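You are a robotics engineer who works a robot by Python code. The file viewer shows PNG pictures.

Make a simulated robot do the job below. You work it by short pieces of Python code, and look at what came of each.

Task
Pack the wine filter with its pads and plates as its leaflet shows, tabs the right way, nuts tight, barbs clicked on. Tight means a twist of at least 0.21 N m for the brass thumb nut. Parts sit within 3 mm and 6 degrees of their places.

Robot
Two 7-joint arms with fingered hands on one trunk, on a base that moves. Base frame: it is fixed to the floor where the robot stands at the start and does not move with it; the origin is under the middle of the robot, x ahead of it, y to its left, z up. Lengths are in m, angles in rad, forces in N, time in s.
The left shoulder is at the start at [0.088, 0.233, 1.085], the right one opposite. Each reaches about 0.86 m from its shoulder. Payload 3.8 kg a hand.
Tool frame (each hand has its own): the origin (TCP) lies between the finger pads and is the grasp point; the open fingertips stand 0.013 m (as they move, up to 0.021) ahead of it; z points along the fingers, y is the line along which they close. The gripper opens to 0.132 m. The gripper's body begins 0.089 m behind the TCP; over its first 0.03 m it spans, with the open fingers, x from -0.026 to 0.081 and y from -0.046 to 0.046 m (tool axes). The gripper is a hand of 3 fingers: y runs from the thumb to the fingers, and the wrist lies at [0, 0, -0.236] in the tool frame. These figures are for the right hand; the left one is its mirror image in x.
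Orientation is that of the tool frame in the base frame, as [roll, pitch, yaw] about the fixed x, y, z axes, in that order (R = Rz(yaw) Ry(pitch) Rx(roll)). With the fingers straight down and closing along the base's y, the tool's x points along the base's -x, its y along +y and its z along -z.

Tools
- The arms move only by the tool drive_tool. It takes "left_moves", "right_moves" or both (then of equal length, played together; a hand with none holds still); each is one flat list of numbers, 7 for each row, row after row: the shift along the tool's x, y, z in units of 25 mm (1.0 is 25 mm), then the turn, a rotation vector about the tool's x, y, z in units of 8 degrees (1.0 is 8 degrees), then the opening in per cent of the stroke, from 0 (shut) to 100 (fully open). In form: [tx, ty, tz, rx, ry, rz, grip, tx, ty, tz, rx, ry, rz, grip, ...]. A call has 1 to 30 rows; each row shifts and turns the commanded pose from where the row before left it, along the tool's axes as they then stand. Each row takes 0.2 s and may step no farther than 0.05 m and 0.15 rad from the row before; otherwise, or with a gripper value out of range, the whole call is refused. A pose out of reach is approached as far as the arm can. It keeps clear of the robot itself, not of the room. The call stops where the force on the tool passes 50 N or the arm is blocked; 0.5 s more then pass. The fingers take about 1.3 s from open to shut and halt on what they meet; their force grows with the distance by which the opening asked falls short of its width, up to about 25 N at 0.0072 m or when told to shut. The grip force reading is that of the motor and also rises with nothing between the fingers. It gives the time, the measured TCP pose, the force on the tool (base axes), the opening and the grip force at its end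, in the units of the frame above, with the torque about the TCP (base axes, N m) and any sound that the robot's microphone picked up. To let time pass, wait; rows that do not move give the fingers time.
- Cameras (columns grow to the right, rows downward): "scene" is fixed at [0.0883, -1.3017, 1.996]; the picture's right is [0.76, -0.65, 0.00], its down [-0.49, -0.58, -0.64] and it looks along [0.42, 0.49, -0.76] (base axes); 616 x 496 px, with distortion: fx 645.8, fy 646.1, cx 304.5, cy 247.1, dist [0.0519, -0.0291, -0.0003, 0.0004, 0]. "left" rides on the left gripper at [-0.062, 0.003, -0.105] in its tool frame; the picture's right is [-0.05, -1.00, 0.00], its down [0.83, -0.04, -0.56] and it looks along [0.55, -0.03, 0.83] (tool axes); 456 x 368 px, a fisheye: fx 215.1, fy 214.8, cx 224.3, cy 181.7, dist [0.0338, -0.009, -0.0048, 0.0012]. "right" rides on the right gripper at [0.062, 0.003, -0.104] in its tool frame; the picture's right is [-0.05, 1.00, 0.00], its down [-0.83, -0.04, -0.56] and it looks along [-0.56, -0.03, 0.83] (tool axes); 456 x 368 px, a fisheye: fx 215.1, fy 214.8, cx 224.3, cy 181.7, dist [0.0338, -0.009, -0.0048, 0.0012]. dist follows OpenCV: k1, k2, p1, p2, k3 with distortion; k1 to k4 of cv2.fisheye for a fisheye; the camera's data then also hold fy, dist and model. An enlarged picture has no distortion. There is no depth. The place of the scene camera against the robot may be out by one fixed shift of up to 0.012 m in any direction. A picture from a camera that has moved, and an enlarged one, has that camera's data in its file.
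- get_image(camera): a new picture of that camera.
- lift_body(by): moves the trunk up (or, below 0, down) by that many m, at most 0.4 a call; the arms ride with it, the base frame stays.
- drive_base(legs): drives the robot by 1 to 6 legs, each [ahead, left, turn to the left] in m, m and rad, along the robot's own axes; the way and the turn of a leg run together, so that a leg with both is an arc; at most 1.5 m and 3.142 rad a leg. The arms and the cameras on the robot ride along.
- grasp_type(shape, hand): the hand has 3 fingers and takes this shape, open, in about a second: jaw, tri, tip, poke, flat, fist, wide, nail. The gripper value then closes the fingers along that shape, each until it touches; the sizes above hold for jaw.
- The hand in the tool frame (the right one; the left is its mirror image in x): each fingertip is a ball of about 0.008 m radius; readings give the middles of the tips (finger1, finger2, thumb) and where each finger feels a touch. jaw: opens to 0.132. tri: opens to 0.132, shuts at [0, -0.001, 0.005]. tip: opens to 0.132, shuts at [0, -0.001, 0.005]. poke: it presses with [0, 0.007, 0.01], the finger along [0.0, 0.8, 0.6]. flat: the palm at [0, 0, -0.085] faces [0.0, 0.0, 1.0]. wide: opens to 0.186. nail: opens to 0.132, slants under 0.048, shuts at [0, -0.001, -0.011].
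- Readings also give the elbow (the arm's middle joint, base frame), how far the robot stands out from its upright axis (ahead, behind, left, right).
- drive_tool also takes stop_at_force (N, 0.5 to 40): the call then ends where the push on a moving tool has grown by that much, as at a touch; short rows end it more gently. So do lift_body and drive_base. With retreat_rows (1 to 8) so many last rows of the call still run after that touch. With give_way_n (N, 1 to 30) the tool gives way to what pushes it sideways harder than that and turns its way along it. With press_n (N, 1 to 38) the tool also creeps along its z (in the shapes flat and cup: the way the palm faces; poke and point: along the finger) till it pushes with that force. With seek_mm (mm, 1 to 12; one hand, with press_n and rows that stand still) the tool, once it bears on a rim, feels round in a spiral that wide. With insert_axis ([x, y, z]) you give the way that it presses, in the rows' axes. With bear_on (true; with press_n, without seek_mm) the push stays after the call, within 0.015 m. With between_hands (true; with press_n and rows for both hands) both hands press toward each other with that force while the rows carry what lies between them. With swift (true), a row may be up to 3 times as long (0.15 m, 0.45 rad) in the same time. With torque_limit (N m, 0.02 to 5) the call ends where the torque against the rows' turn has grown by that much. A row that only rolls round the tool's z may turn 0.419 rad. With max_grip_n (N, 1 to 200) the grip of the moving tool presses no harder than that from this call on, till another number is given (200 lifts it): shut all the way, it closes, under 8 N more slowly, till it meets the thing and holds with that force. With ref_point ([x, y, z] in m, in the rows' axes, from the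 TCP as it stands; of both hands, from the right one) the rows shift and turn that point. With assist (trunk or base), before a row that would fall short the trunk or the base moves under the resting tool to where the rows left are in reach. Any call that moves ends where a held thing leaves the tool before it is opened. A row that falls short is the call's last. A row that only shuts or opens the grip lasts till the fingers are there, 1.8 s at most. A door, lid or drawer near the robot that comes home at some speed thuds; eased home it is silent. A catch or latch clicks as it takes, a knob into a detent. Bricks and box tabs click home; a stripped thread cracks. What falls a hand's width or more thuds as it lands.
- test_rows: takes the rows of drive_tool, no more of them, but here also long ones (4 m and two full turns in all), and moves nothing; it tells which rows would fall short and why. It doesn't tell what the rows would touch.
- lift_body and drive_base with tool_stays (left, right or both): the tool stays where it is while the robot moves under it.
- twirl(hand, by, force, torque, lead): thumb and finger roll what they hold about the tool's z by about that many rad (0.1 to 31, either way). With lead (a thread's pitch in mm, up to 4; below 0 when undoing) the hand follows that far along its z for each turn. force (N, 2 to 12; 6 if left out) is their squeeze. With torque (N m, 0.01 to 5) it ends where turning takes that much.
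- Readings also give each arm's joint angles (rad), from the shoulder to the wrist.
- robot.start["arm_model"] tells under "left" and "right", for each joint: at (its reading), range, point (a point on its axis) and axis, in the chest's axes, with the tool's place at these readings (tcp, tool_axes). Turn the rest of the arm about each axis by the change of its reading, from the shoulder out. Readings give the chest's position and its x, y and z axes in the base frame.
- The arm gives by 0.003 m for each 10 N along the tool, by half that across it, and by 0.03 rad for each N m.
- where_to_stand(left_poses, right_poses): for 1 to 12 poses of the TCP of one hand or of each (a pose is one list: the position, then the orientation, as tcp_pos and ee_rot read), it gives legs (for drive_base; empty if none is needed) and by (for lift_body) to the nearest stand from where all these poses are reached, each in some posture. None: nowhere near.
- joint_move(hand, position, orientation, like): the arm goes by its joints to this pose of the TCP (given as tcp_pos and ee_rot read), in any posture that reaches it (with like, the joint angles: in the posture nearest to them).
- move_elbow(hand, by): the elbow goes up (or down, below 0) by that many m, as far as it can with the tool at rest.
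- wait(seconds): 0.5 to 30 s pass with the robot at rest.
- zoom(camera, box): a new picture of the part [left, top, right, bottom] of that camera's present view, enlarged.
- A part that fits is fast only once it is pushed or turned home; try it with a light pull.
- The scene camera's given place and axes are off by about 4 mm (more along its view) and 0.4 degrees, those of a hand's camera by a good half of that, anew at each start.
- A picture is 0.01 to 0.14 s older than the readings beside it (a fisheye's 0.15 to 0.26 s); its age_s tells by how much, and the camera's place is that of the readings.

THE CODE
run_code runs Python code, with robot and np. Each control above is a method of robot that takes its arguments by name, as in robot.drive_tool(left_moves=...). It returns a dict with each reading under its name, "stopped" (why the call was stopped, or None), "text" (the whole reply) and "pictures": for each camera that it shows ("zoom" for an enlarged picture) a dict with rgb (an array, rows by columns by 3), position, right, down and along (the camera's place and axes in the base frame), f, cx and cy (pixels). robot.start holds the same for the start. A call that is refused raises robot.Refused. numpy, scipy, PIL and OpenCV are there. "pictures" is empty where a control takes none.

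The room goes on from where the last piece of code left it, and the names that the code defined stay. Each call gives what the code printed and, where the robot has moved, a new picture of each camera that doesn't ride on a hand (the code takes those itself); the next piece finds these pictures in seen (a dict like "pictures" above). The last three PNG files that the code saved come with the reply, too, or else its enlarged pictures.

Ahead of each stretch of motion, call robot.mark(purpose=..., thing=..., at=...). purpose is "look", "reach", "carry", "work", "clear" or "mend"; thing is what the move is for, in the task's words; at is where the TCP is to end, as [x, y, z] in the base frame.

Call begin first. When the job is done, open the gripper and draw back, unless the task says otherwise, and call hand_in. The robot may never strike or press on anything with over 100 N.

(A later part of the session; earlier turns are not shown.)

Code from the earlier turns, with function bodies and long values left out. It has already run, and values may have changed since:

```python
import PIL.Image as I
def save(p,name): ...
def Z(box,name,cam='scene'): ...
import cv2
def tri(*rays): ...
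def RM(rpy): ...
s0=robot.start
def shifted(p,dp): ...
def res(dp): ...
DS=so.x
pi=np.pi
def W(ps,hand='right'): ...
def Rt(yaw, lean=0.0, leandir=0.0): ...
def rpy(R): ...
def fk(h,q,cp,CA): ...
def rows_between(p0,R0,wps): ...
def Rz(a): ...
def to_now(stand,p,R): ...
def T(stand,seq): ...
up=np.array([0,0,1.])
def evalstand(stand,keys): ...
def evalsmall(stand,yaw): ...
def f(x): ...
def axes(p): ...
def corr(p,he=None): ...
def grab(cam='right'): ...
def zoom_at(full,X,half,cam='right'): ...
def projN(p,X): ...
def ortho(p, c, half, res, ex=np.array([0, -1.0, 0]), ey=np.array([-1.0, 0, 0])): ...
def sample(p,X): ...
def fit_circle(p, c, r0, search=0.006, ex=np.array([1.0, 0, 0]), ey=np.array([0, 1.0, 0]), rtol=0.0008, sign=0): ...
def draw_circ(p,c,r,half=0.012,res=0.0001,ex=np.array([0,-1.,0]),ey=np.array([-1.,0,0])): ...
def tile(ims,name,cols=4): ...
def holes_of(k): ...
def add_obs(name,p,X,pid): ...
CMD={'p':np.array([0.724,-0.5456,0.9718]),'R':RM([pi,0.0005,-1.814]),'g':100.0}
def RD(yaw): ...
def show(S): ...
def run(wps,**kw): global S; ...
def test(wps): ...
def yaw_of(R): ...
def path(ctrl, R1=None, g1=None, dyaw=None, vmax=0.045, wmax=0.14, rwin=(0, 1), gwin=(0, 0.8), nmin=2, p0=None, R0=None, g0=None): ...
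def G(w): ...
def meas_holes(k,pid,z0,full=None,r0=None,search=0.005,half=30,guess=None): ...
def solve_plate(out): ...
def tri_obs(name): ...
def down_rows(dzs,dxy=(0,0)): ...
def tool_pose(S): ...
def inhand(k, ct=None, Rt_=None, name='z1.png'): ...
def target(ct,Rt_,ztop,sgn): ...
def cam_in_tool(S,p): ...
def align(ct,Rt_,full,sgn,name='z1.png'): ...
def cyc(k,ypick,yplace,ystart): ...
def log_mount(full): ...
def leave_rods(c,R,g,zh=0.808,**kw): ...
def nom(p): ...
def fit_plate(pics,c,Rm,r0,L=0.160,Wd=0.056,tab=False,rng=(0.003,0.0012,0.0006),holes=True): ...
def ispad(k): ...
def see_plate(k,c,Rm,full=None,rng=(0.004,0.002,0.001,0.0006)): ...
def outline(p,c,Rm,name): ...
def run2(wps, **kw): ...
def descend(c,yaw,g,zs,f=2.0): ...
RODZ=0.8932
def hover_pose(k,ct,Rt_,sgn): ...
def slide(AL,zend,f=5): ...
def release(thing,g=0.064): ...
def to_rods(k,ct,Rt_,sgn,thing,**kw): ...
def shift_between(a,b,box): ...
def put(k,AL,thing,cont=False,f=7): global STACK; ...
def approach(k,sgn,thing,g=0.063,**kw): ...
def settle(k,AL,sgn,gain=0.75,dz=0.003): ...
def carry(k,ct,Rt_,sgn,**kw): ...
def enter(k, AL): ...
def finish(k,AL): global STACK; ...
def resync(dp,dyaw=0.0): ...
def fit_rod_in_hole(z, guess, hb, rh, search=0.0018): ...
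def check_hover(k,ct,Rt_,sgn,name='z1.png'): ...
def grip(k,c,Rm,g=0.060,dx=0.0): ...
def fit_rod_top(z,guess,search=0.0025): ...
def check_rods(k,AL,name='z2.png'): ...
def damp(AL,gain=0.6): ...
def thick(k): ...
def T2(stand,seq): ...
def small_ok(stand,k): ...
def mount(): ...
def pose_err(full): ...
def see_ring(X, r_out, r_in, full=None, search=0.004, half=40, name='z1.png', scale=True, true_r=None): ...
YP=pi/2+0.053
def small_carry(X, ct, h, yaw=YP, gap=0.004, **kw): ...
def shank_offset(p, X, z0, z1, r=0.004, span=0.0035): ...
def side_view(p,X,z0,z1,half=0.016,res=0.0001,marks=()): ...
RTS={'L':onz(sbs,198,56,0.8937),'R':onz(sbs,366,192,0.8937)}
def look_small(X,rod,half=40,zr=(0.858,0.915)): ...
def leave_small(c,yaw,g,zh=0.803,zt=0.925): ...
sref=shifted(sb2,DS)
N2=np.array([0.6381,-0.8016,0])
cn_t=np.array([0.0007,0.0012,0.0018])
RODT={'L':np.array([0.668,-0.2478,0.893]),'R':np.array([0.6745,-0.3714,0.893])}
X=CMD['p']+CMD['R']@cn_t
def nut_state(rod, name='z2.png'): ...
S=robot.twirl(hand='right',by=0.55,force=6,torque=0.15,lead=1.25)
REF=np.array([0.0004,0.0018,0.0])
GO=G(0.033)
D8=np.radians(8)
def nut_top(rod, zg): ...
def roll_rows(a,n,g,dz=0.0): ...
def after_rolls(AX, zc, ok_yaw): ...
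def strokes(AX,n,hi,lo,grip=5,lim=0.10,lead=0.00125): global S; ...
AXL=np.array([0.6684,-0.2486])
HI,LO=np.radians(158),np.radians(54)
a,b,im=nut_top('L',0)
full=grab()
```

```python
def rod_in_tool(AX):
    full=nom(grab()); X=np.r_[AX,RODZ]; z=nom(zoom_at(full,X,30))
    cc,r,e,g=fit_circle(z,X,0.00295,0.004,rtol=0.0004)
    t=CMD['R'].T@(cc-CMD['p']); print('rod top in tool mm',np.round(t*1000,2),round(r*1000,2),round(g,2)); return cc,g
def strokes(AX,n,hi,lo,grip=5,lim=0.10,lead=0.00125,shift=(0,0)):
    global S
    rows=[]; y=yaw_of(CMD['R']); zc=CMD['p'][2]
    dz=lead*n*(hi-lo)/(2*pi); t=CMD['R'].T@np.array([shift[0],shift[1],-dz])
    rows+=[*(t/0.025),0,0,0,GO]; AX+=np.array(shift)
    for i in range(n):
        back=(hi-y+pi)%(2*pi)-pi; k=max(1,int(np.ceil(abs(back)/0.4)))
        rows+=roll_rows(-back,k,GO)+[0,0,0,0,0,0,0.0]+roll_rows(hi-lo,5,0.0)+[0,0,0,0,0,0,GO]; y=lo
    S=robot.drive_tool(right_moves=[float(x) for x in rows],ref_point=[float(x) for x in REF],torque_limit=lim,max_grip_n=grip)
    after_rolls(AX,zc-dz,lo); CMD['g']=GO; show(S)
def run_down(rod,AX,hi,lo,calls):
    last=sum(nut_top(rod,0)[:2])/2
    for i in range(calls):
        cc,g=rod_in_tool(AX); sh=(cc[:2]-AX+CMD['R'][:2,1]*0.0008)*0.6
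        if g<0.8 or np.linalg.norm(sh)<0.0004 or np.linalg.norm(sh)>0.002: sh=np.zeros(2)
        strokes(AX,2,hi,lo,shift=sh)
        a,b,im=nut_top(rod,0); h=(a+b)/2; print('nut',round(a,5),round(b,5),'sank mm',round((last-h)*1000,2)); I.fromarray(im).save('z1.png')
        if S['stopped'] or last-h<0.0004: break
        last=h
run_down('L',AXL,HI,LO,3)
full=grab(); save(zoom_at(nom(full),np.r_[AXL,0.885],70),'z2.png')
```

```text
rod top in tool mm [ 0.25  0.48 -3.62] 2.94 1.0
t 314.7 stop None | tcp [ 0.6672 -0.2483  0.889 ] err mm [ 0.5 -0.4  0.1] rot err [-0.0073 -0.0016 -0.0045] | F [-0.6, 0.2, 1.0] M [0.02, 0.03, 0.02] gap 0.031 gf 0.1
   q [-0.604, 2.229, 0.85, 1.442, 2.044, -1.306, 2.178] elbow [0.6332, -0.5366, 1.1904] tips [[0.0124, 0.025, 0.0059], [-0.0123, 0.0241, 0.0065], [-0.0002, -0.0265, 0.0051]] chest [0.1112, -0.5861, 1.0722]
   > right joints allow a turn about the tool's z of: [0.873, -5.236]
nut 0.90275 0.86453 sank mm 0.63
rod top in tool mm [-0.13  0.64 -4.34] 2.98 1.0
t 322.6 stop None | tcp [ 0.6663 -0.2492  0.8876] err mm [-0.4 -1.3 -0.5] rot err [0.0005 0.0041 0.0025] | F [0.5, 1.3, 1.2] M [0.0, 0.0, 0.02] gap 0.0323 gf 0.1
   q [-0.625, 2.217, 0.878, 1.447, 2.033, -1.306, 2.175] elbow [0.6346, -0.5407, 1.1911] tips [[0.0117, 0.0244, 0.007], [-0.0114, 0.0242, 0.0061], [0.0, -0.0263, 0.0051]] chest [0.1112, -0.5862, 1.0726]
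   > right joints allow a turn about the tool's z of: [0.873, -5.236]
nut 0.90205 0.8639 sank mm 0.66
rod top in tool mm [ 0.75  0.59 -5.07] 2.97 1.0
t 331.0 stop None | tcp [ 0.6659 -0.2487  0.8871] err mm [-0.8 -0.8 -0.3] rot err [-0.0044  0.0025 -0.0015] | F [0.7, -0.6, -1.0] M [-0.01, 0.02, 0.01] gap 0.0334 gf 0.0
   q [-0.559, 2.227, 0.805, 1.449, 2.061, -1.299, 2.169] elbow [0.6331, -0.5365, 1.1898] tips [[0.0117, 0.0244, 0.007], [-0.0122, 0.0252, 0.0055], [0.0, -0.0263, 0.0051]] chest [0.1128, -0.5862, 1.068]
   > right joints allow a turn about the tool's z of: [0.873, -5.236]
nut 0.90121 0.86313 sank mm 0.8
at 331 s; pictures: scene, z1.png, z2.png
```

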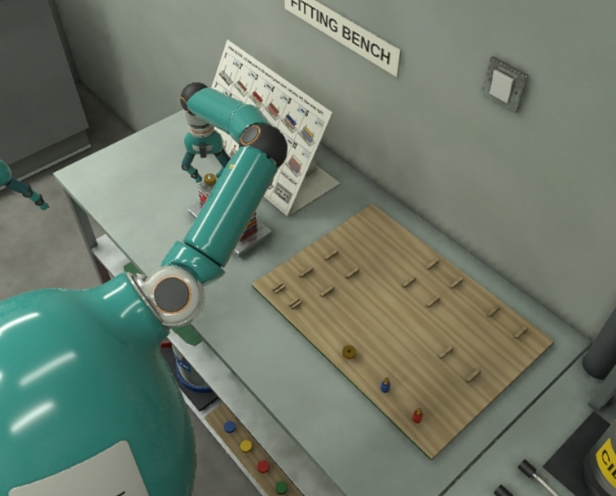

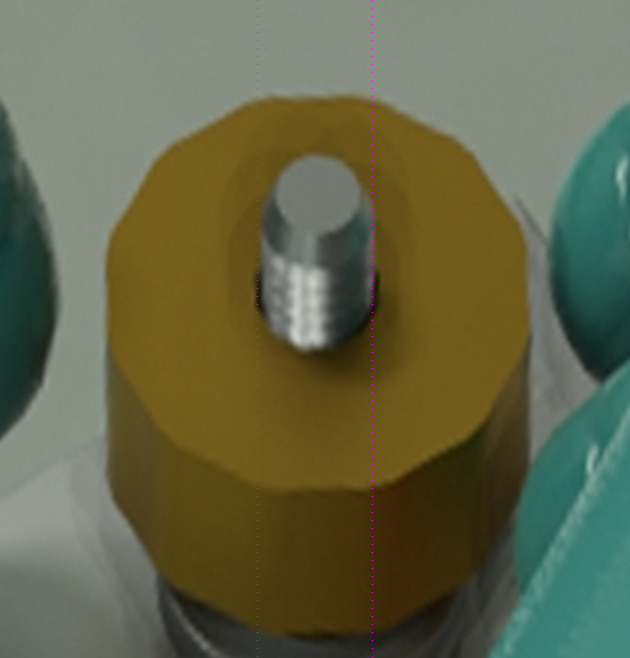

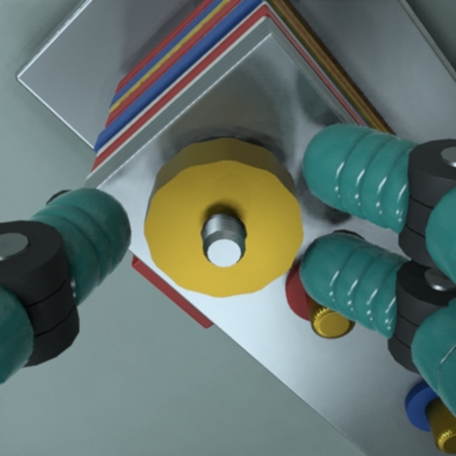

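```python
def nut_top(rod,zg):
    sz=shifted(zoom_at(shifted(grab('scene'),DS),RTS[rod]-up*0.012,14,'scene'),DS)
    im=side_view(sz,RTS[rod],0.852,0.908,half=0.022,res=0.00007).astype(float)
    m=im.shape[1]//2; col=im[:,m-22:m+22].mean(1); gold=(col[:,0]-col[:,2])/(col.sum(1)+1)
    gold=cv2.GaussianBlur(gold[:,None],(1,9),2)[:,0]; on=gold>0.13
    v0=np.argmax(on); v1=len(on)-np.argmax(on[::-1])
    return 0.908-v0*0.00007,0.908-v1*0.00007,im.astype('uint8')
run_down('L',AXL,HI,LO,3)
full=grab(); save(zoom_at(nom(full),np.r_[AXL,0.885],70),'z2.png')
```

```text
rod top in tool mm [ 0.75  1.16 -5.79] 2.96 1.0
t 338.7 stop None | tcp [ 0.6667 -0.2477  0.8858] err mm [-0.   0.2 -0.9] rot err [-0.0062  0.     -0.0005] | F [-0.1, 0.3, 0.5] M [-0.01, -0.01, 0.02] gap 0.0307 gf 0.0
   q [-0.586, 2.224, 0.84, 1.449, 2.044, -1.304, 2.176] elbow [0.6333, -0.5374, 1.1855] tips [[0.012, 0.0241, 0.0047], [-0.0126, 0.0239, 0.0058], [-0.0007, -0.0246, 0.0047]] chest [0.1128, -0.5863, 1.0683]
   > right joints allow a turn about the tool's z of: [0.873, -5.236]
nut 0.90072 0.86236 sank mm 0.67
rod top in tool mm [-0.06  0.83 -6.51] 2.98 1.0
t 346.4 stop None | tcp [ 0.6667 -0.248   0.8863] err mm [-0.  -0.1  0.3] rot err [-0.0037  0.0034  0.0005] | F [-0.1, -0.2, -0.9] M [0.0, 0.01, -0.02] gap 0.0306 gf 0.0
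   q [-0.583, 2.225, 0.824, 1.45, 2.053, -1.295, 2.173] elbow [0.635, -0.5407, 1.1919] tips [[0.0117, 0.0237, 0.0063], [-0.0126, 0.0239, 0.0058], [-0.0001, -0.0256, 0.0034]] chest [0.1129, -0.5862, 1.0698]
   > right joints allow a turn about the tool's z of: [0.873, -5.236]
nut 0.89995 0.86166 sank mm 0.73
rod top in tool mm [ 0.9   0.85 -7.23] 2.98 1.0
t 354.1 stop None | tcp [ 0.667  -0.2482  0.8863] err mm [ 0.3 -0.3  1.1] rot err [-0.0062  0.     -0.0015] | F [0.2, 0.8, -0.2] M [0.0, -0.01, 0.0] gap 0.0308 gf 0.1
   q [-0.552, 2.229, 0.799, 1.449, 2.058, -1.3, 2.171] elbow [0.6328, -0.5355, 1.1916] tips [[0.0117, 0.0237, 0.0063], [-0.0116, 0.0233, 0.0053], [0.0003, -0.0263, 0.0051]] chest [0.1131, -0.5857, 1.0682]
   > right joints allow a turn about the tool's z of: [0.873, -5.236]
nut 0.89925 0.86096 sank mm 0.7
at 354 s; pictures: scene, z1.png, z2.png
```

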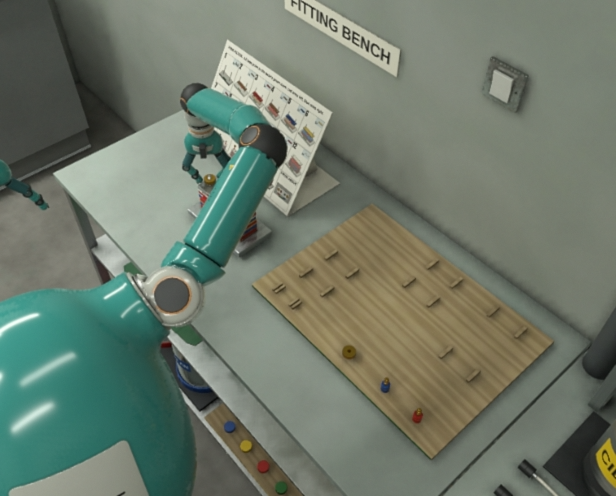

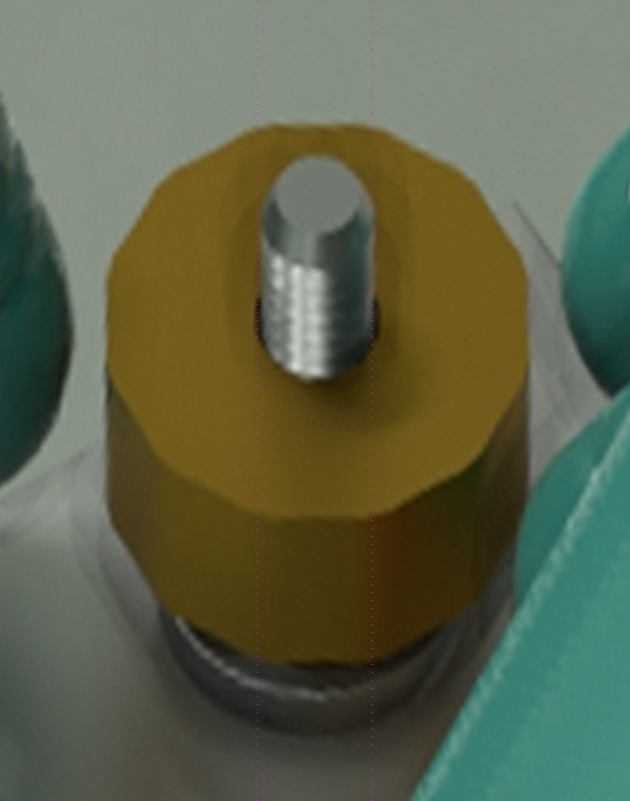

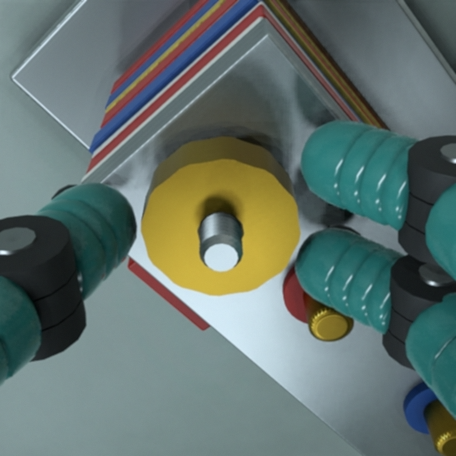

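```python
run_down('L',AXL,HI,LO,2)
full=grab(); save(zoom_at(nom(full),np.r_[AXL,0.885],70),'z2.png')
```

```text
rod top in tool mm [ 0.44  0.6  -7.96] 2.96 1.0
t 362.3 stop None | tcp [ 0.6674 -0.2479  0.8857] err mm [ 0.7 -0.   1.2] rot err [-0.0031 -0.0009 -0.0005] | F [0.0, 0.7, 0.0] M [-0.04, 0.0, 0.0] gap 0.0329 gf 0.1
   q [-0.654, 2.218, 0.904, 1.445, 2.023, -1.302, 2.183] elbow [0.6367, -0.5369, 1.1874] tips [[0.0115, 0.024, 0.005], [-0.0118, 0.0252, 0.0043], [-0.0005, -0.0263, 0.004]] chest [0.1122, -0.5883, 1.0735]
   > right joints allow a turn about the tool's z of: [0.873, -5.236]
nut 0.89911 0.86054 sank mm 0.28
at 362 s; pictures: scene, z1.png, z2.png
```

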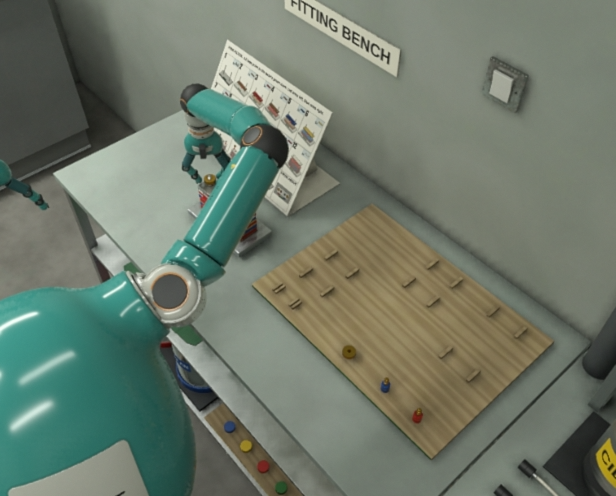

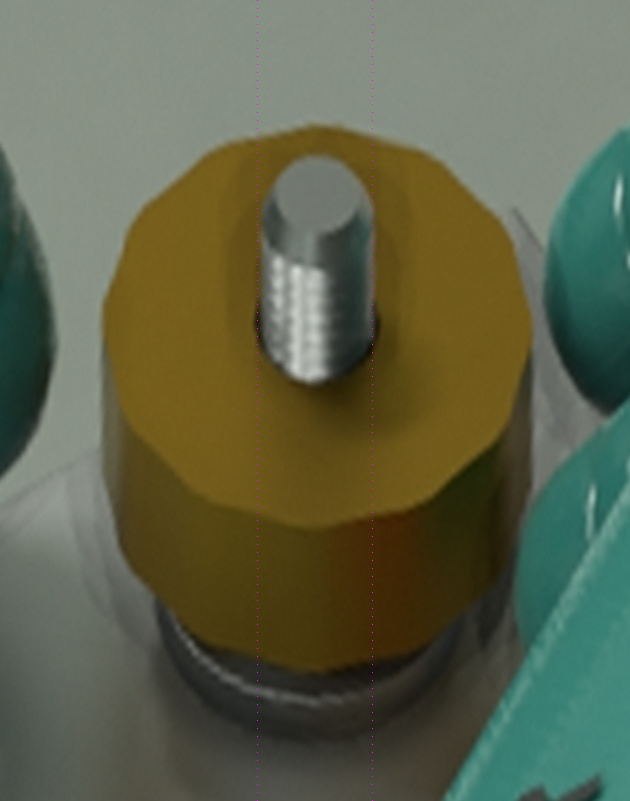

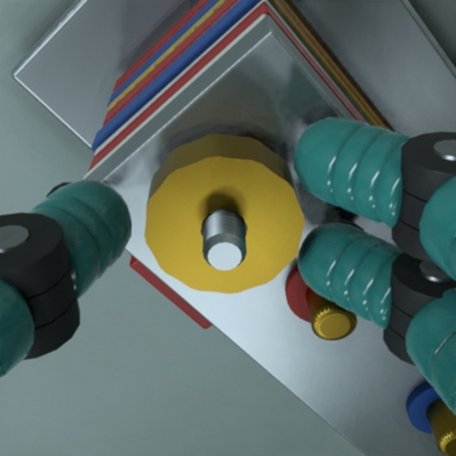

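```python
def wind_back(AX,hi,grip=25):
    global S
    back=(hi-yaw_of(CMD['R'])+pi)%(2*pi)-pi; k=max(1,int(np.ceil(abs(back)/0.4)))
    rows=roll_rows(-back,k,GO)+[0,0,0,0,0,0,0.0]*2
    S=robot.drive_tool(right_moves=[float(x) for x in rows],ref_point=[float(x) for x in REF],max_grip_n=grip)
    after_rolls(AX,CMD['p'][2],hi); CMD['g']=0.0; show(S)
def tighten(AX,a,n,lim):
    global S
    y=yaw_of(CMD['R'])
    S=robot.drive_tool(right_moves=[float(x) for x in roll_rows(a,n,0.0)],ref_point=[float(x) for x in REF],torque_limit=lim)
    after_rolls(AX,CMD['p'][2],y-a); show(S); print('turned',round((y-yaw_of(CMD['R'])+pi)%(2*pi)-pi,3))
def moment(n=6):
    m=[];f=[]
    for i in range(n):
        r=robot.wait(seconds=0.5); m.append(r['right_moment']); f.append(r['right_mean force'])
    print('moment',np.round(np.mean(m,0),3),'+-',np.round(np.std(m,0),3),'force',np.round(np.mean(f,0),2)); return np.mean(m,0)
wind_back(AXL,np.radians(150))
tighten(AXL,1.35,30,0.27)
a,b,im=nut_top('L',0); print(a,b); I.fromarray(im).save('z1.png')
```

```text
t 365.2 stop None | tcp [ 0.6672 -0.2501  0.884 ] err mm [-0.6  0.3 -0.5] rot err [-0.0051 -0.0017 -0.006 ] | F [-0.3, -1.0, -0.7] M [0.01, 0.0, 0.11] gap 0.0216 gf 25.2
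   q [-0.674, 2.196, 0.953, 1.454, 1.995, -1.328, 0.52] elbow [0.6396, -0.5395, 1.1823] tips [[0.0118, 0.0189, 0.0053], [-0.0119, 0.0163, 0.0044], [-0.0007, -0.0177, 0.0041]] chest [0.1123, -0.5871, 1.0704]
   > right_mean force: [-0.54, -0.74, -0.16]
   > right_touch: [[0.0079, 0.0151, 0.006], [-0.0076, 0.0144, 0.0035], [0.0018, -0.0129, 0.0046]]
   > right joints allow a turn about the tool's z of: [2.443, -3.491]
t 373.5 stop None | tcp [ 0.6654 -0.2486  0.8837] err mm [-1.2 -0.2 -0.8] rot err [-0.0014  0.0021  0.008 ] | F [-1.7, 0.8, 0.7] M [0.03, 0.03, 0.33] gap 0.0203 gf 24.7
   q [-0.646, 2.215, 0.899, 1.447, 2.025, -1.306, 1.847] elbow [0.6335, -0.5366, 1.1867] tips [[0.0121, 0.0167, 0.0053], [-0.0122, 0.0182, 0.0052], [-0.0002, -0.0186, 0.0038]] chest [0.1116, -0.5862, 1.0711]
   > right_touch: [[0.0088, 0.0126, 0.0046], [-0.009, 0.0131, 0.0049], [-0.0002, -0.0132, 0.0045]]
   > right joints allow a turn about the tool's z of: [1.396, -4.887]
turned 1.35
0.89897 0.8604
at 373 s; pictures: scene, z1.png
```

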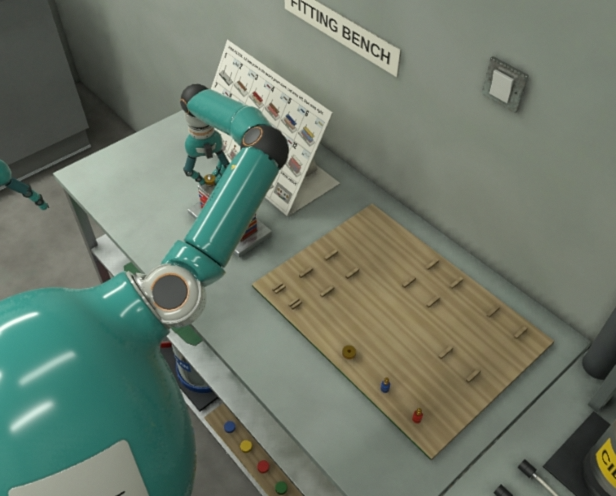

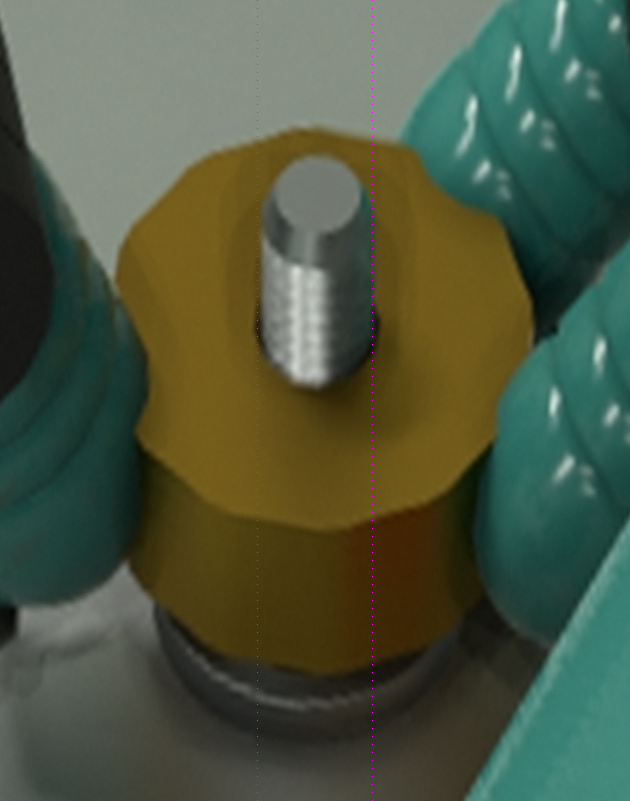

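```python
m=moment(3)
sb2=Z([195,165,275,245],'z2.png'); print(shift_between(sref,sb2,(18,262,70,320)))
```

```text
moment [-0.007  0.003  0.243] +- [0.005 0.012 0.052] force [-2.43  1.61 -0.28]
(0, 0, 1.0)
at 375 s; pictures: scene, z2.png
```

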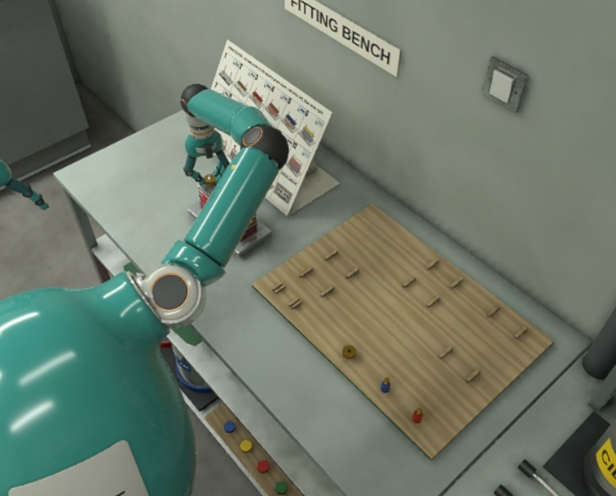

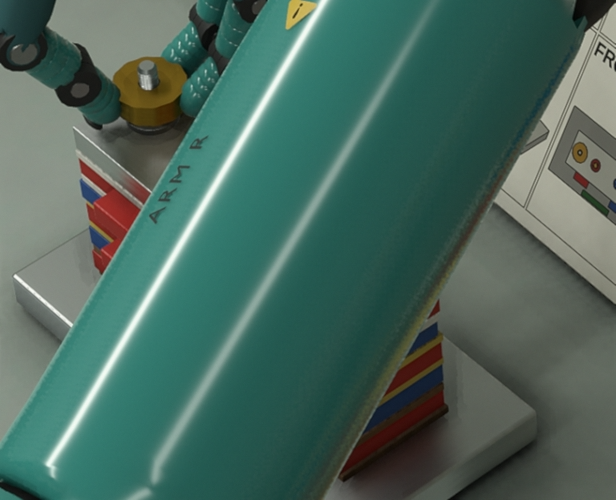

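```python
def nut_angle(AX,zt):
    # heading of the nut's corners (modulo 30 degrees) from the scene camera's view of its top face
    out=[]
    rod='L' if AX[1]>-0.3 else 'R'
    sz=shifted(zoom_at(shifted(grab('scene'),DS),RTS[rod]-up*0.012,14,'scene'),DS)
    c=RTS[rod].copy(); c[2]=zt; c,r,e,g=fit_circle(sz,c,0.0147,0.002,rtol=0.0007)
    th=np.linspace(0,2*pi,720,endpoint=False); rr=np.arange(r-0.0009,r+0.0009,0.00002)
    D=np.c_[np.cos(th),np.sin(th),0*th]; V=cv2.GaussianBlur(sample(sz,c+D[:,None,:]*rr[None,:,None]),(0,0),sigmaX=5,sigmaY=2)
    re=rr[np.linalg.norm(np.gradient(V,axis=1),axis=2).argmax(1)]-r; re=np.clip(re,-0.0004,0.0004)
    f=(re*np.exp(12j*th)).mean(); return round(np.degrees(np.angle(f))/12%30,1),round(abs(f)*1000,3)
print(nut_angle(AXL,0.885))
tighten(AXL,0.30,8,0.2)
print(nut_angle(AXL,0.885)); a,b,im=nut_top('L',0); print(a,b); I.fromarray(im).save('z1.png')
```

```text
(np.float64(2.0), np.float64(0.058))
t 377.6 stop None | tcp [ 0.6658 -0.2482  0.8837] err mm [-0.9 -0.3 -0.8] rot err [-0.001   0.0038  0.008 ] | F [-0.9, 3.2, 0.6] M [0.01, 0.01, 0.35] gap 0.0206 gf 24.8
   q [-0.621, 2.222, 0.867, 1.447, 2.039, -1.297, 2.142] elbow [0.6335, -0.539, 1.1879] tips [[0.0121, 0.0167, 0.0053], [-0.0122, 0.0182, 0.0052], [-0.0002, -0.0186, 0.0038]] chest [0.1118, -0.586, 1.071]
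   > right_touch: [[0.0088, 0.0136, 0.0052], [-0.009, 0.0131, 0.0043], [0.0003, -0.0135, 0.0033]]
   > right joints allow a turn about the tool's z of: [0.873, -5.061]
turned 0.3
(np.float64(18.1), np.float64(0.084))
0.89869 0.8604700000000001
at 378 s; pictures: scene, z1.png
```

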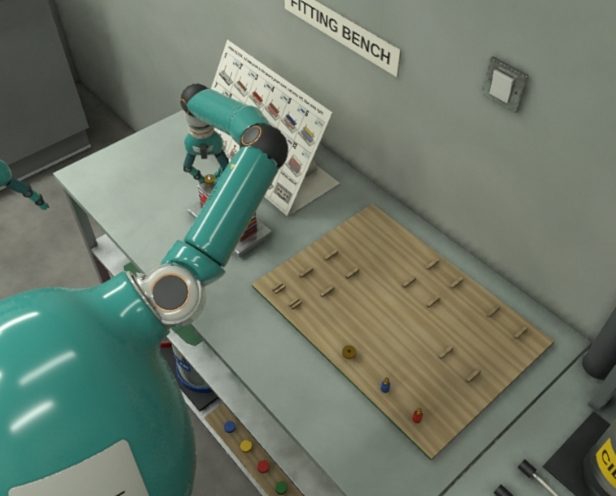

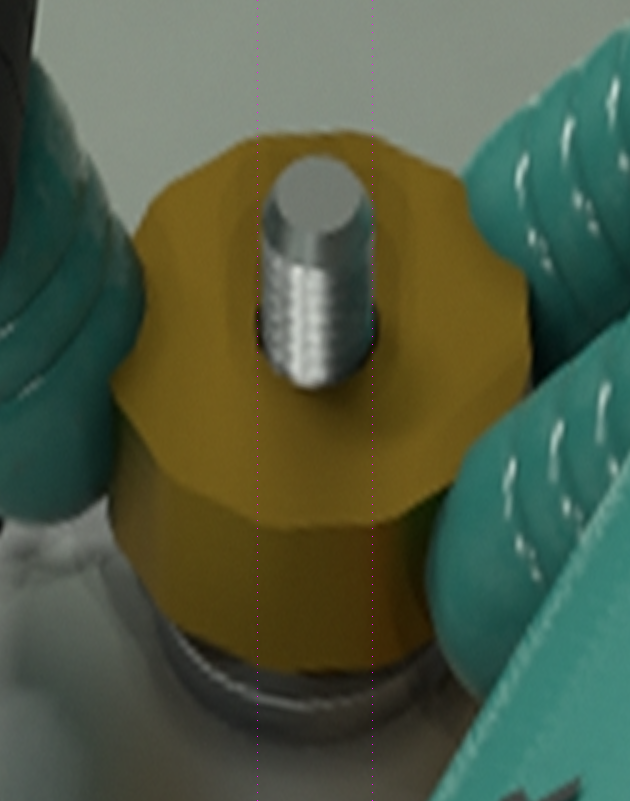

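```python
release('first brass thumb nut',0.033)
wp=leave_small(N2+[-0.001,0.0005,0],YP,0.040,zh=0.806); t=test(wp).split('\n')[0]; assert 'every' in t,t
print(np.array([np.r_[w[0],yaw_of(w[1])] for w in wp])[:6])
robot.mark(purpose='reach',thing='second brass thumb nut',at=[0.638,-0.801,0.786])
run(wp)
full=grab(); print(pose_err(full)); save(full,'r.png')
ci,cs,z=see_ring(N2+up*0.7843,0.0148,0.0043,full,half=50,true_r=0.0148,search=0.005)
sb2=Z([195,165,275,245],'z2.png')
```

```text
t 378.7 stop None | tcp [ 0.6661 -0.2476  0.8834] err mm [-0.6  0.3 -1.1] rot err [-0.003   0.0028 -0.003 ] | F [-0.2, -0.3, 0.5] M [-0.03, 0.0, 0.0] gap 0.0315 gf 0.1
   q [-0.62, 2.224, 0.864, 1.442, 2.04, -1.299, 2.149] elbow [0.6314, -0.5372, 1.1897] tips [[0.0119, 0.024, 0.0049], [-0.0121, 0.0241, 0.0047], [0.0001, -0.0258, 0.0046]] chest [0.1116, -0.5865, 1.0711]
   > right_mean force: [-0.16, 1.02, -1.23]
   > right joints allow a turn about the tool's z of: [0.873, -5.061]
[[ 0.6667 -0.2493  0.9018  0.968 ]
 [ 0.6664 -0.2753  0.9235  0.968 ]
 [ 0.6661 -0.3181  0.9312  0.9731]
 [ 0.6656 -0.3618  0.9297  1.0393]
 [ 0.6646 -0.4054  0.9258  1.1055]
 [ 0.6631 -0.4488  0.9206  1.1718]]
t 382.5 stop None | tcp [ 0.636  -0.8018  0.8098] err mm [-1.1 -0.7  3.8] rot err [-0.      0.0006 -0.0028] | F [0.4, -0.8, -0.6] M [0.02, -0.04, 0.02] gap 0.0383 gf 0.0
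   q [-0.834, 0.344, 1.319, 2.204, 1.408, -1.726, 0.576] elbow [0.3808, -0.9502, 1.0033] tips [[0.0123, 0.0281, 0.0051], [-0.0117, 0.0287, 0.0042], [0.0006, -0.029, 0.0046]] chest [0.1108, -0.5874, 1.0695]
   > right joints allow a turn about the tool's z of: [2.443, -3.491]
(array([-0.0014, -0.0001,  0.003 ]), array([ 0.001 , -0.    , -0.0029]))
bore [ 0.6413 -0.7994  0.7843] 4.29 0.84 rim [ 0.6412 -0.7994  0.7843] 14.69 0.93 | by size [ 0.6413 -0.7999  0.7833] | in tool mm: at given height [ 1.44  4.25 21.7 ] by size [ 0.95  4.27 22.67]
at 382 s; pictures: scene, r.png, z1.png, z2.png
```

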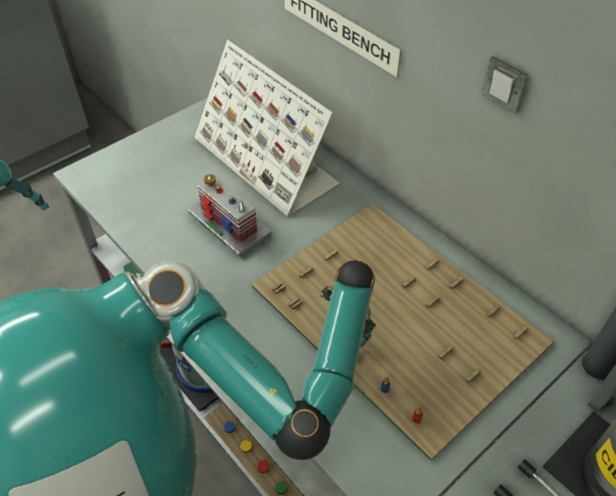

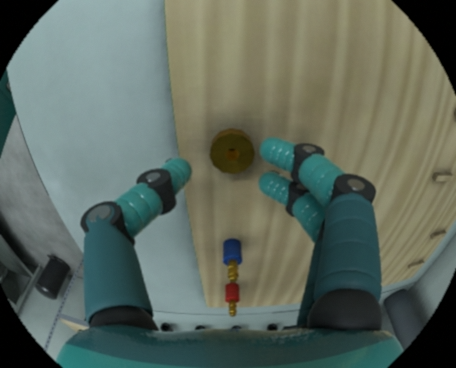

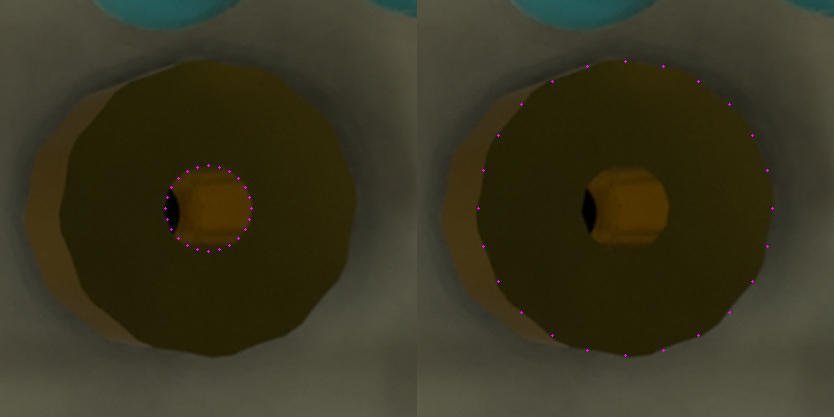

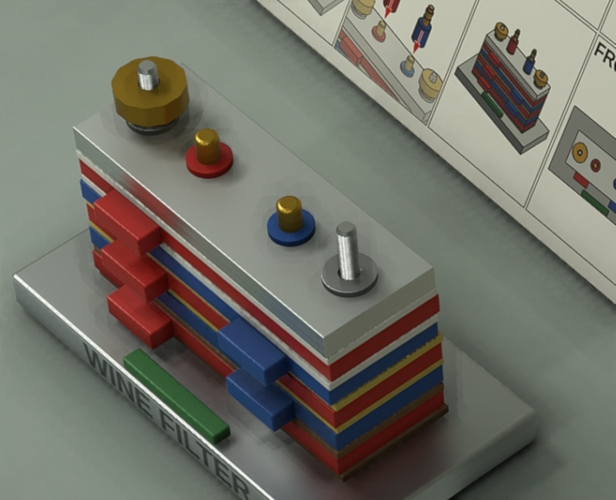

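```python
resync(np.array([-0.0012,-0.0003,0.003]),-0.002)
descend([0.6386,-0.8014],YP,G(0.040),[0.799,0.792,0.788,0.7860],f=2.5)
full=grab(); e,r=pose_err(full); print(e,r)
ci,cs,z=see_ring(np.array([0.640,-0.8012,0.7843-e[2]]),0.0148,0.0044,full,half=55,true_r=0.015,name='z2.png')
assert np.linalg.norm((CMD['R'].T@(ci-CMD['p']))[:2]-[0,0.0012])<0.0035 and 0.784<S['right_tcp_pos'][2]<0.7885
run([(CMD['p'],CMD['R'],0.0)],max_grip_n=8)
full=grab()
ci,cs,z=see_ring(ci,0.0148,0.0044,full,half=55,true_r=0.015,name='z2.png')
assert 0.019<S['right_finger_gap']<0.025
cn_t=CMD['R'].T@((ci+cs)/2-CMD['p']); print(cn_t)
wp=small_carry(RODT['R'],cn_t,0.016,gap=0.004)
t=test(wp).split('\n')[0]; assert 'every' in t
robot.mark(purpose='carry',thing='second brass thumb nut',at=[0.673,-0.372,0.891])
run(wp)
X=CMD['p']+CMD['R']@cn_t
full,z,sz=look_small(X,'R',half=52,zr=(0.845,0.935))
```

```text
t 383.9 stop None | tcp [ 0.6371 -0.8025  0.7842] err mm [-1.5 -1.1 -1.8] rot err [-0.      0.0006 -0.0028] | F [0.4, -0.3, -0.1] M [0.01, -0.01, 0.01] gap 0.0383 gf 0.0
   q [-0.805, 0.328, 1.258, 2.187, 1.346, -1.695, 0.559] elbow [0.3766, -0.9475, 0.9916] tips [[0.0123, 0.0281, 0.0051], [-0.0117, 0.0287, 0.0042], [0.0006, -0.029, 0.0046]] chest [0.1108, -0.5874, 1.0695]
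   > right joints allow a turn about the tool's z of: [2.443, -3.491]
[-0.002  -0.0008 -0.002 ] [ 0.0007  0.0003 -0.0028]
bore [ 0.6406 -0.8     0.7863] 4.31 0.8 rim [ 0.6405 -0.8     0.7863] 14.75 0.92 | by size [ 0.6406 -0.8011  0.7846] | in tool mm: at given height [ 1.27  2.03 -0.32] by size [0.2  2.03 1.43]
t 385.4 stop None | tcp [ 0.6371 -0.8024  0.7842] err mm [-1.5 -1.  -1.8] rot err [-0.      0.0006 -0.0028] | F [0.0, -0.4, -0.4] M [0.02, 0.0, 0.0] gap 0.0217 gf 8.3
   q [-0.805, 0.33, 1.258, 2.187, 1.346, -1.695, 0.559] elbow [0.3766, -0.9475, 0.9916] tips [[0.0125, 0.0203, 0.0054], [-0.0112, 0.0193, 0.0054], [-0.0005, -0.0188, 0.0046]] chest [0.1108, -0.5874, 1.0695]
   > right_mean force: [0.06, 0.08, 0.36]
   > right_touch: [[0.0075, 0.0165, 0.0054], [-0.0064, 0.0152, 0.0053], [0.0007, -0.0127, 0.0036]]
   > right joints allow a turn about the tool's z of: [2.443, -3.491]
bore [ 0.6407 -0.8006  0.7863] 4.4 0.72 rim [ 0.6407 -0.8005  0.7863] 15.08 0.71 | by size [ 0.6406 -0.8002  0.7869] | in tool mm: at given height [ 0.7   2.09 -0.32] by size [ 1.05  2.09 -0.9 ]
[ 0.0009  0.0021 -0.0006]
t 388.8 stop None | tcp [ 0.6731 -0.3705  0.9104] err mm [ 0.6  1.9 -2. ] rot err [-0.      0.0006 -0.0028] | F [0.2, -0.5, -1.6] M [0.0, 0.02, 0.03] gap 0.0217 gf 7.9
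   q [-0.696, 1.768, 1.192, 1.831, 1.798, -1.545, 1.581] elbow [0.6638, -0.6714, 1.148] tips [[0.0125, 0.0203, 0.0054], [-0.0112, 0.0193, 0.0054], [-0.0005, -0.0188, 0.0046]] chest [0.1121, -0.5856, 1.0733]
   > right_touch: [[0.0085, 0.0165, 0.0045], [-0.0068, 0.0149, 0.005], [0.0009, -0.0119, 0.0039]]
   > right joints allow a turn about the tool's z of: [1.396, -4.538]
pose err (array([ 0.0004,  0.002 , -0.0018]), array([-0.0002,  0.0002, -0.0017]))
at 389 s; pictures: scene, z2.png, z1.png
```

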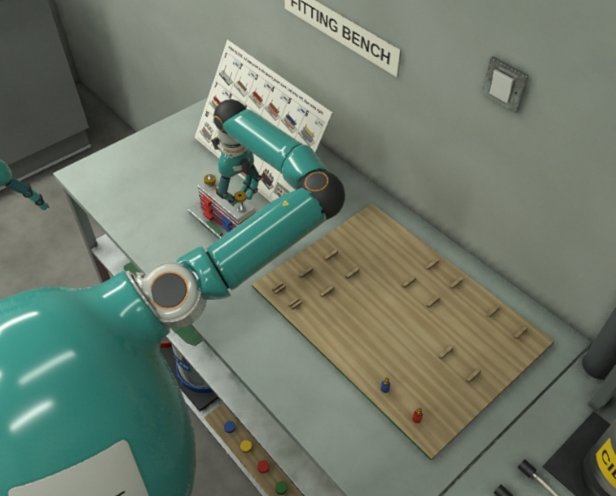

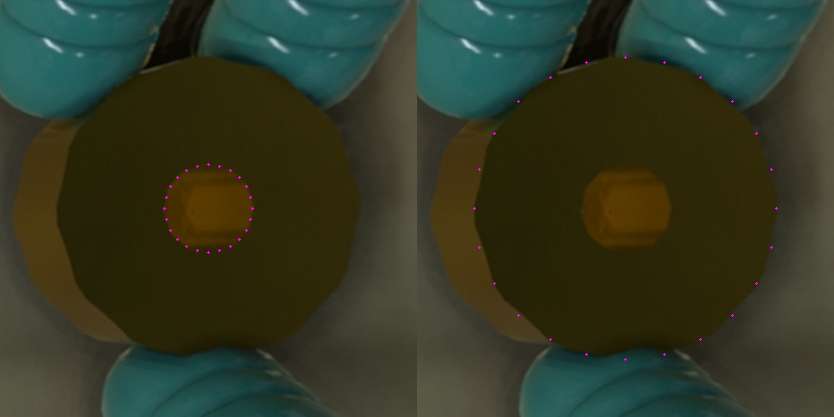

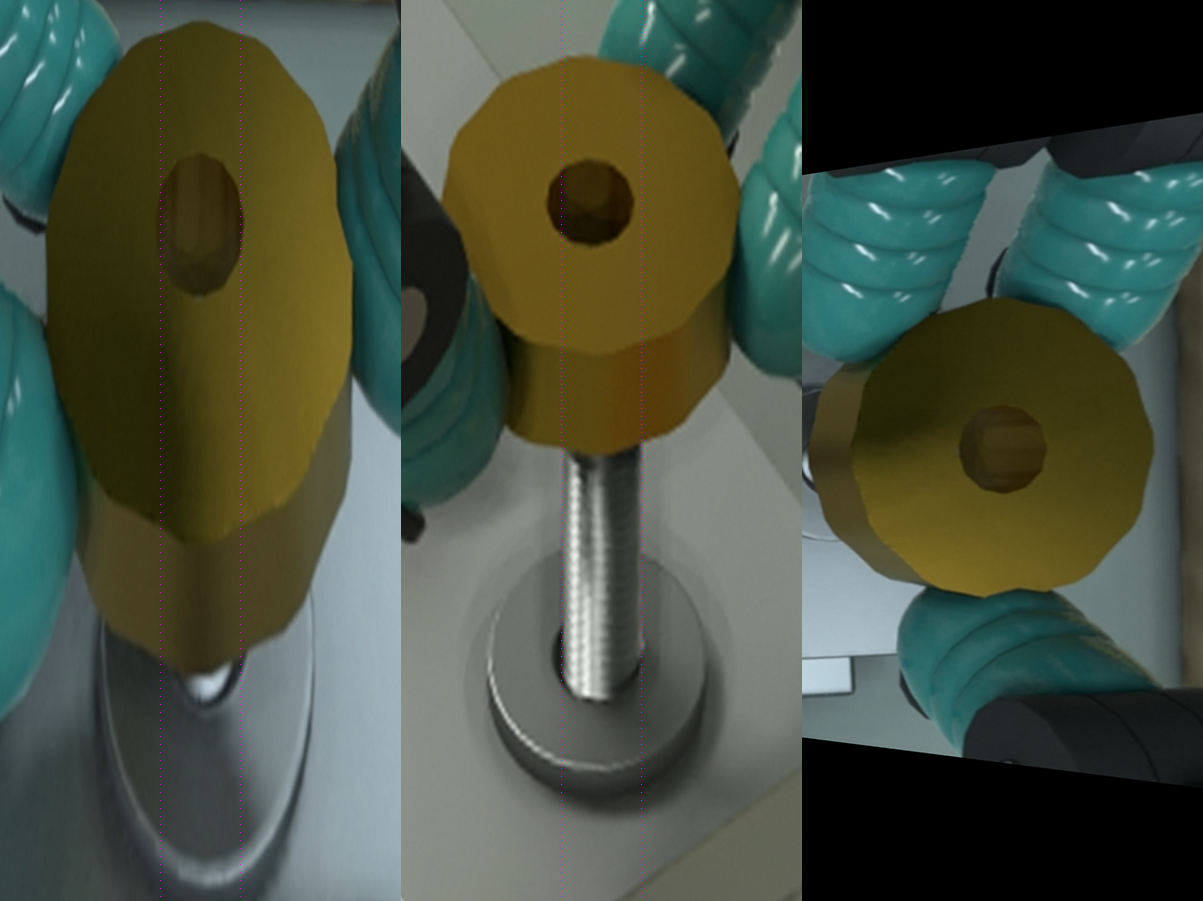

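```python
run(path([CMD['p']+[-0.0008,-0.0026,-0.0005]]))
X=CMD['p']+CMD['R']@cn_t
full,z,sz=look_small(X,'R',half=52,zr=(0.845,0.935))
```

```text
t 389.5 stop None | tcp [ 0.6711 -0.3743  0.9093] err mm [-0.6  0.7 -2.6] rot err [-0.      0.0006 -0.0008] | F [0.1, -0.1, -0.1] M [-0.03, 0.01, 0.01] gap 0.0217 gf 7.9
   q [-0.696, 1.756, 1.194, 1.845, 1.794, -1.546, 1.585] elbow [0.6618, -0.6736, 1.1471] tips [[0.0125, 0.0203, 0.0054], [-0.0112, 0.0193, 0.0054], [-0.0005, -0.0188, 0.0046]] chest [0.1121, -0.5856, 1.0733]
   > right_touch: [[0.0074, 0.0164, 0.0049], [-0.0065, 0.0147, 0.0046], [0.0012, -0.0127, 0.0043]]
   > right joints allow a turn about the tool's z of: [1.396, -4.538]
pose err (array([-0.0007,  0.0013, -0.0027]), array([-0.0012,  0.0003, -0.0021]))
at 389 s; pictures: scene, z1.png
```

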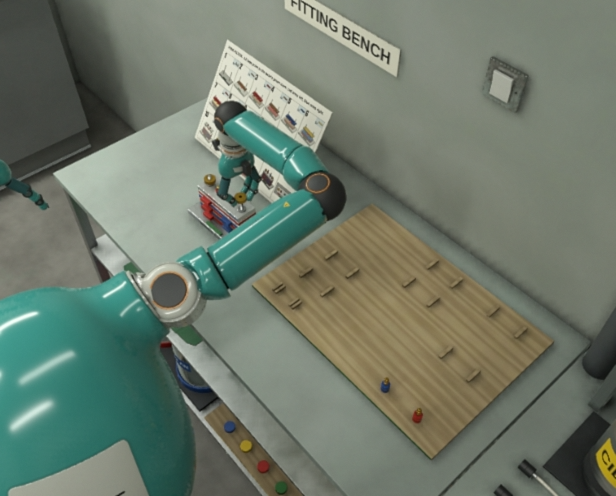

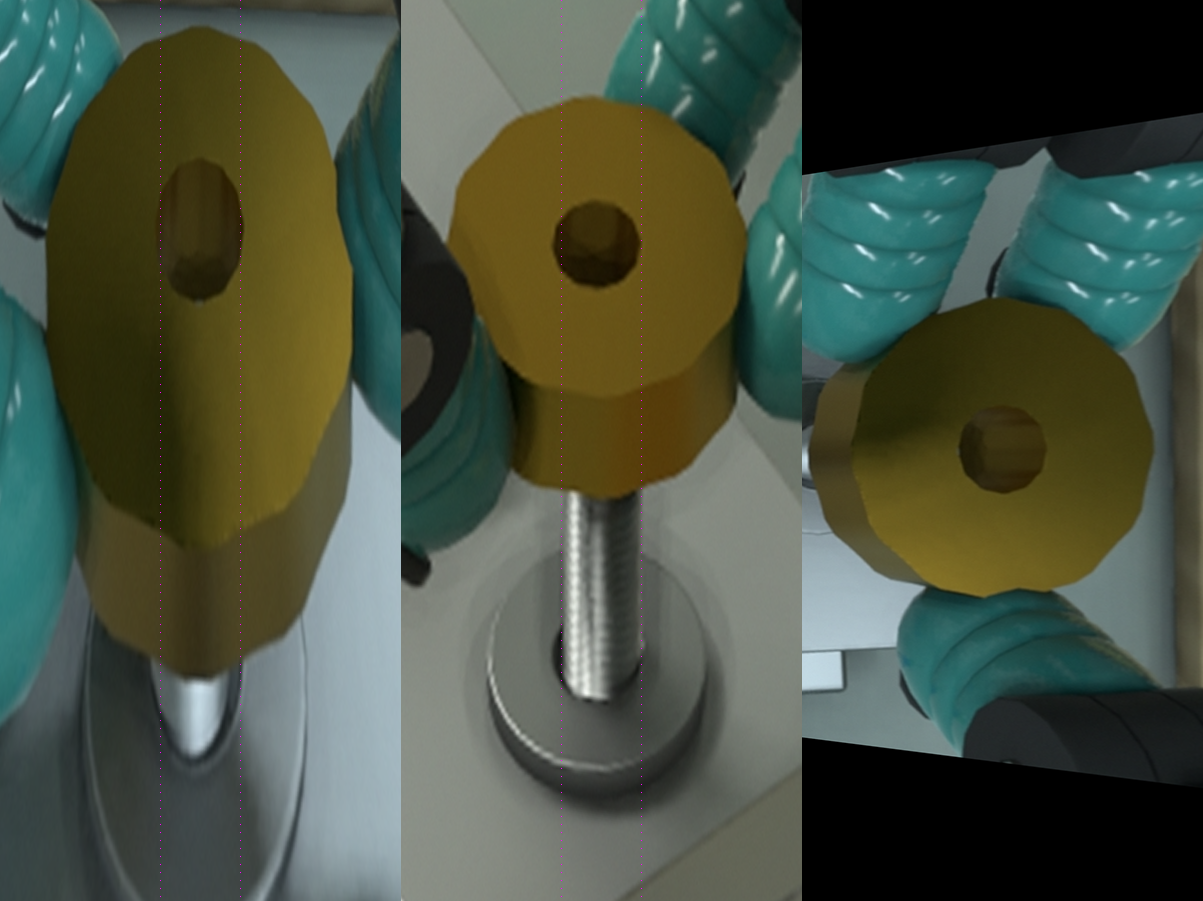

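```python
resync(np.array([-0.0004,0.0012,-0.0024]),-0.0012)
run2(down_rows([0.0007]*4+[0.001]*3+[0.0015]*7+[0.0007]*12,(0.0003,0.0001)),stop_at_force=2.5)
X=CMD['p']+CMD['R']@cn_t
full,z,sz=look_small(X,'R',half=52,zr=(0.845,0.915))
```

```text
t 392.1 stop stopped in row 11 (right hand): the force on the tool changed by as much as was asked; the commanded pose now lies on the row's line, as far along as the tool got | tcp [ 0.6706 -0.3737  0.9009] err mm [0. 0. 0.] rot err [0. 0. 0.] | F [0.8, 0.9, -1.9] M [-0.02, 0.01, 0.01] gap 0.0216 gf 7.9
   q [-0.702, 1.756, 1.171, 1.848, 1.789, -1.52, 1.583] elbow [0.6617, -0.6717, 1.1444] tips [[0.0125, 0.0203, 0.0054], [-0.0112, 0.0193, 0.0054], [-0.0005, -0.0188, 0.0046]] chest [0.1122, -0.5855, 1.0732]
   > right_touch: [[0.0083, 0.0158, 0.0051], [-0.0062, 0.0155, 0.005], [0.0005, -0.0116, 0.0042]]
   > right joints allow a turn about the tool's z of: [1.396, -4.538]
   > stopped in row 11 (right hand): the force on the tool changed by as much as was asked; the commanded pose now lies on the row's line, as far along as the tool got
pose err (array([-0.0006, -0.0005,  0.0002]), array([-0.    ,  0.0014, -0.0016]))
at 392 s; pictures: scene, z1.png
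```

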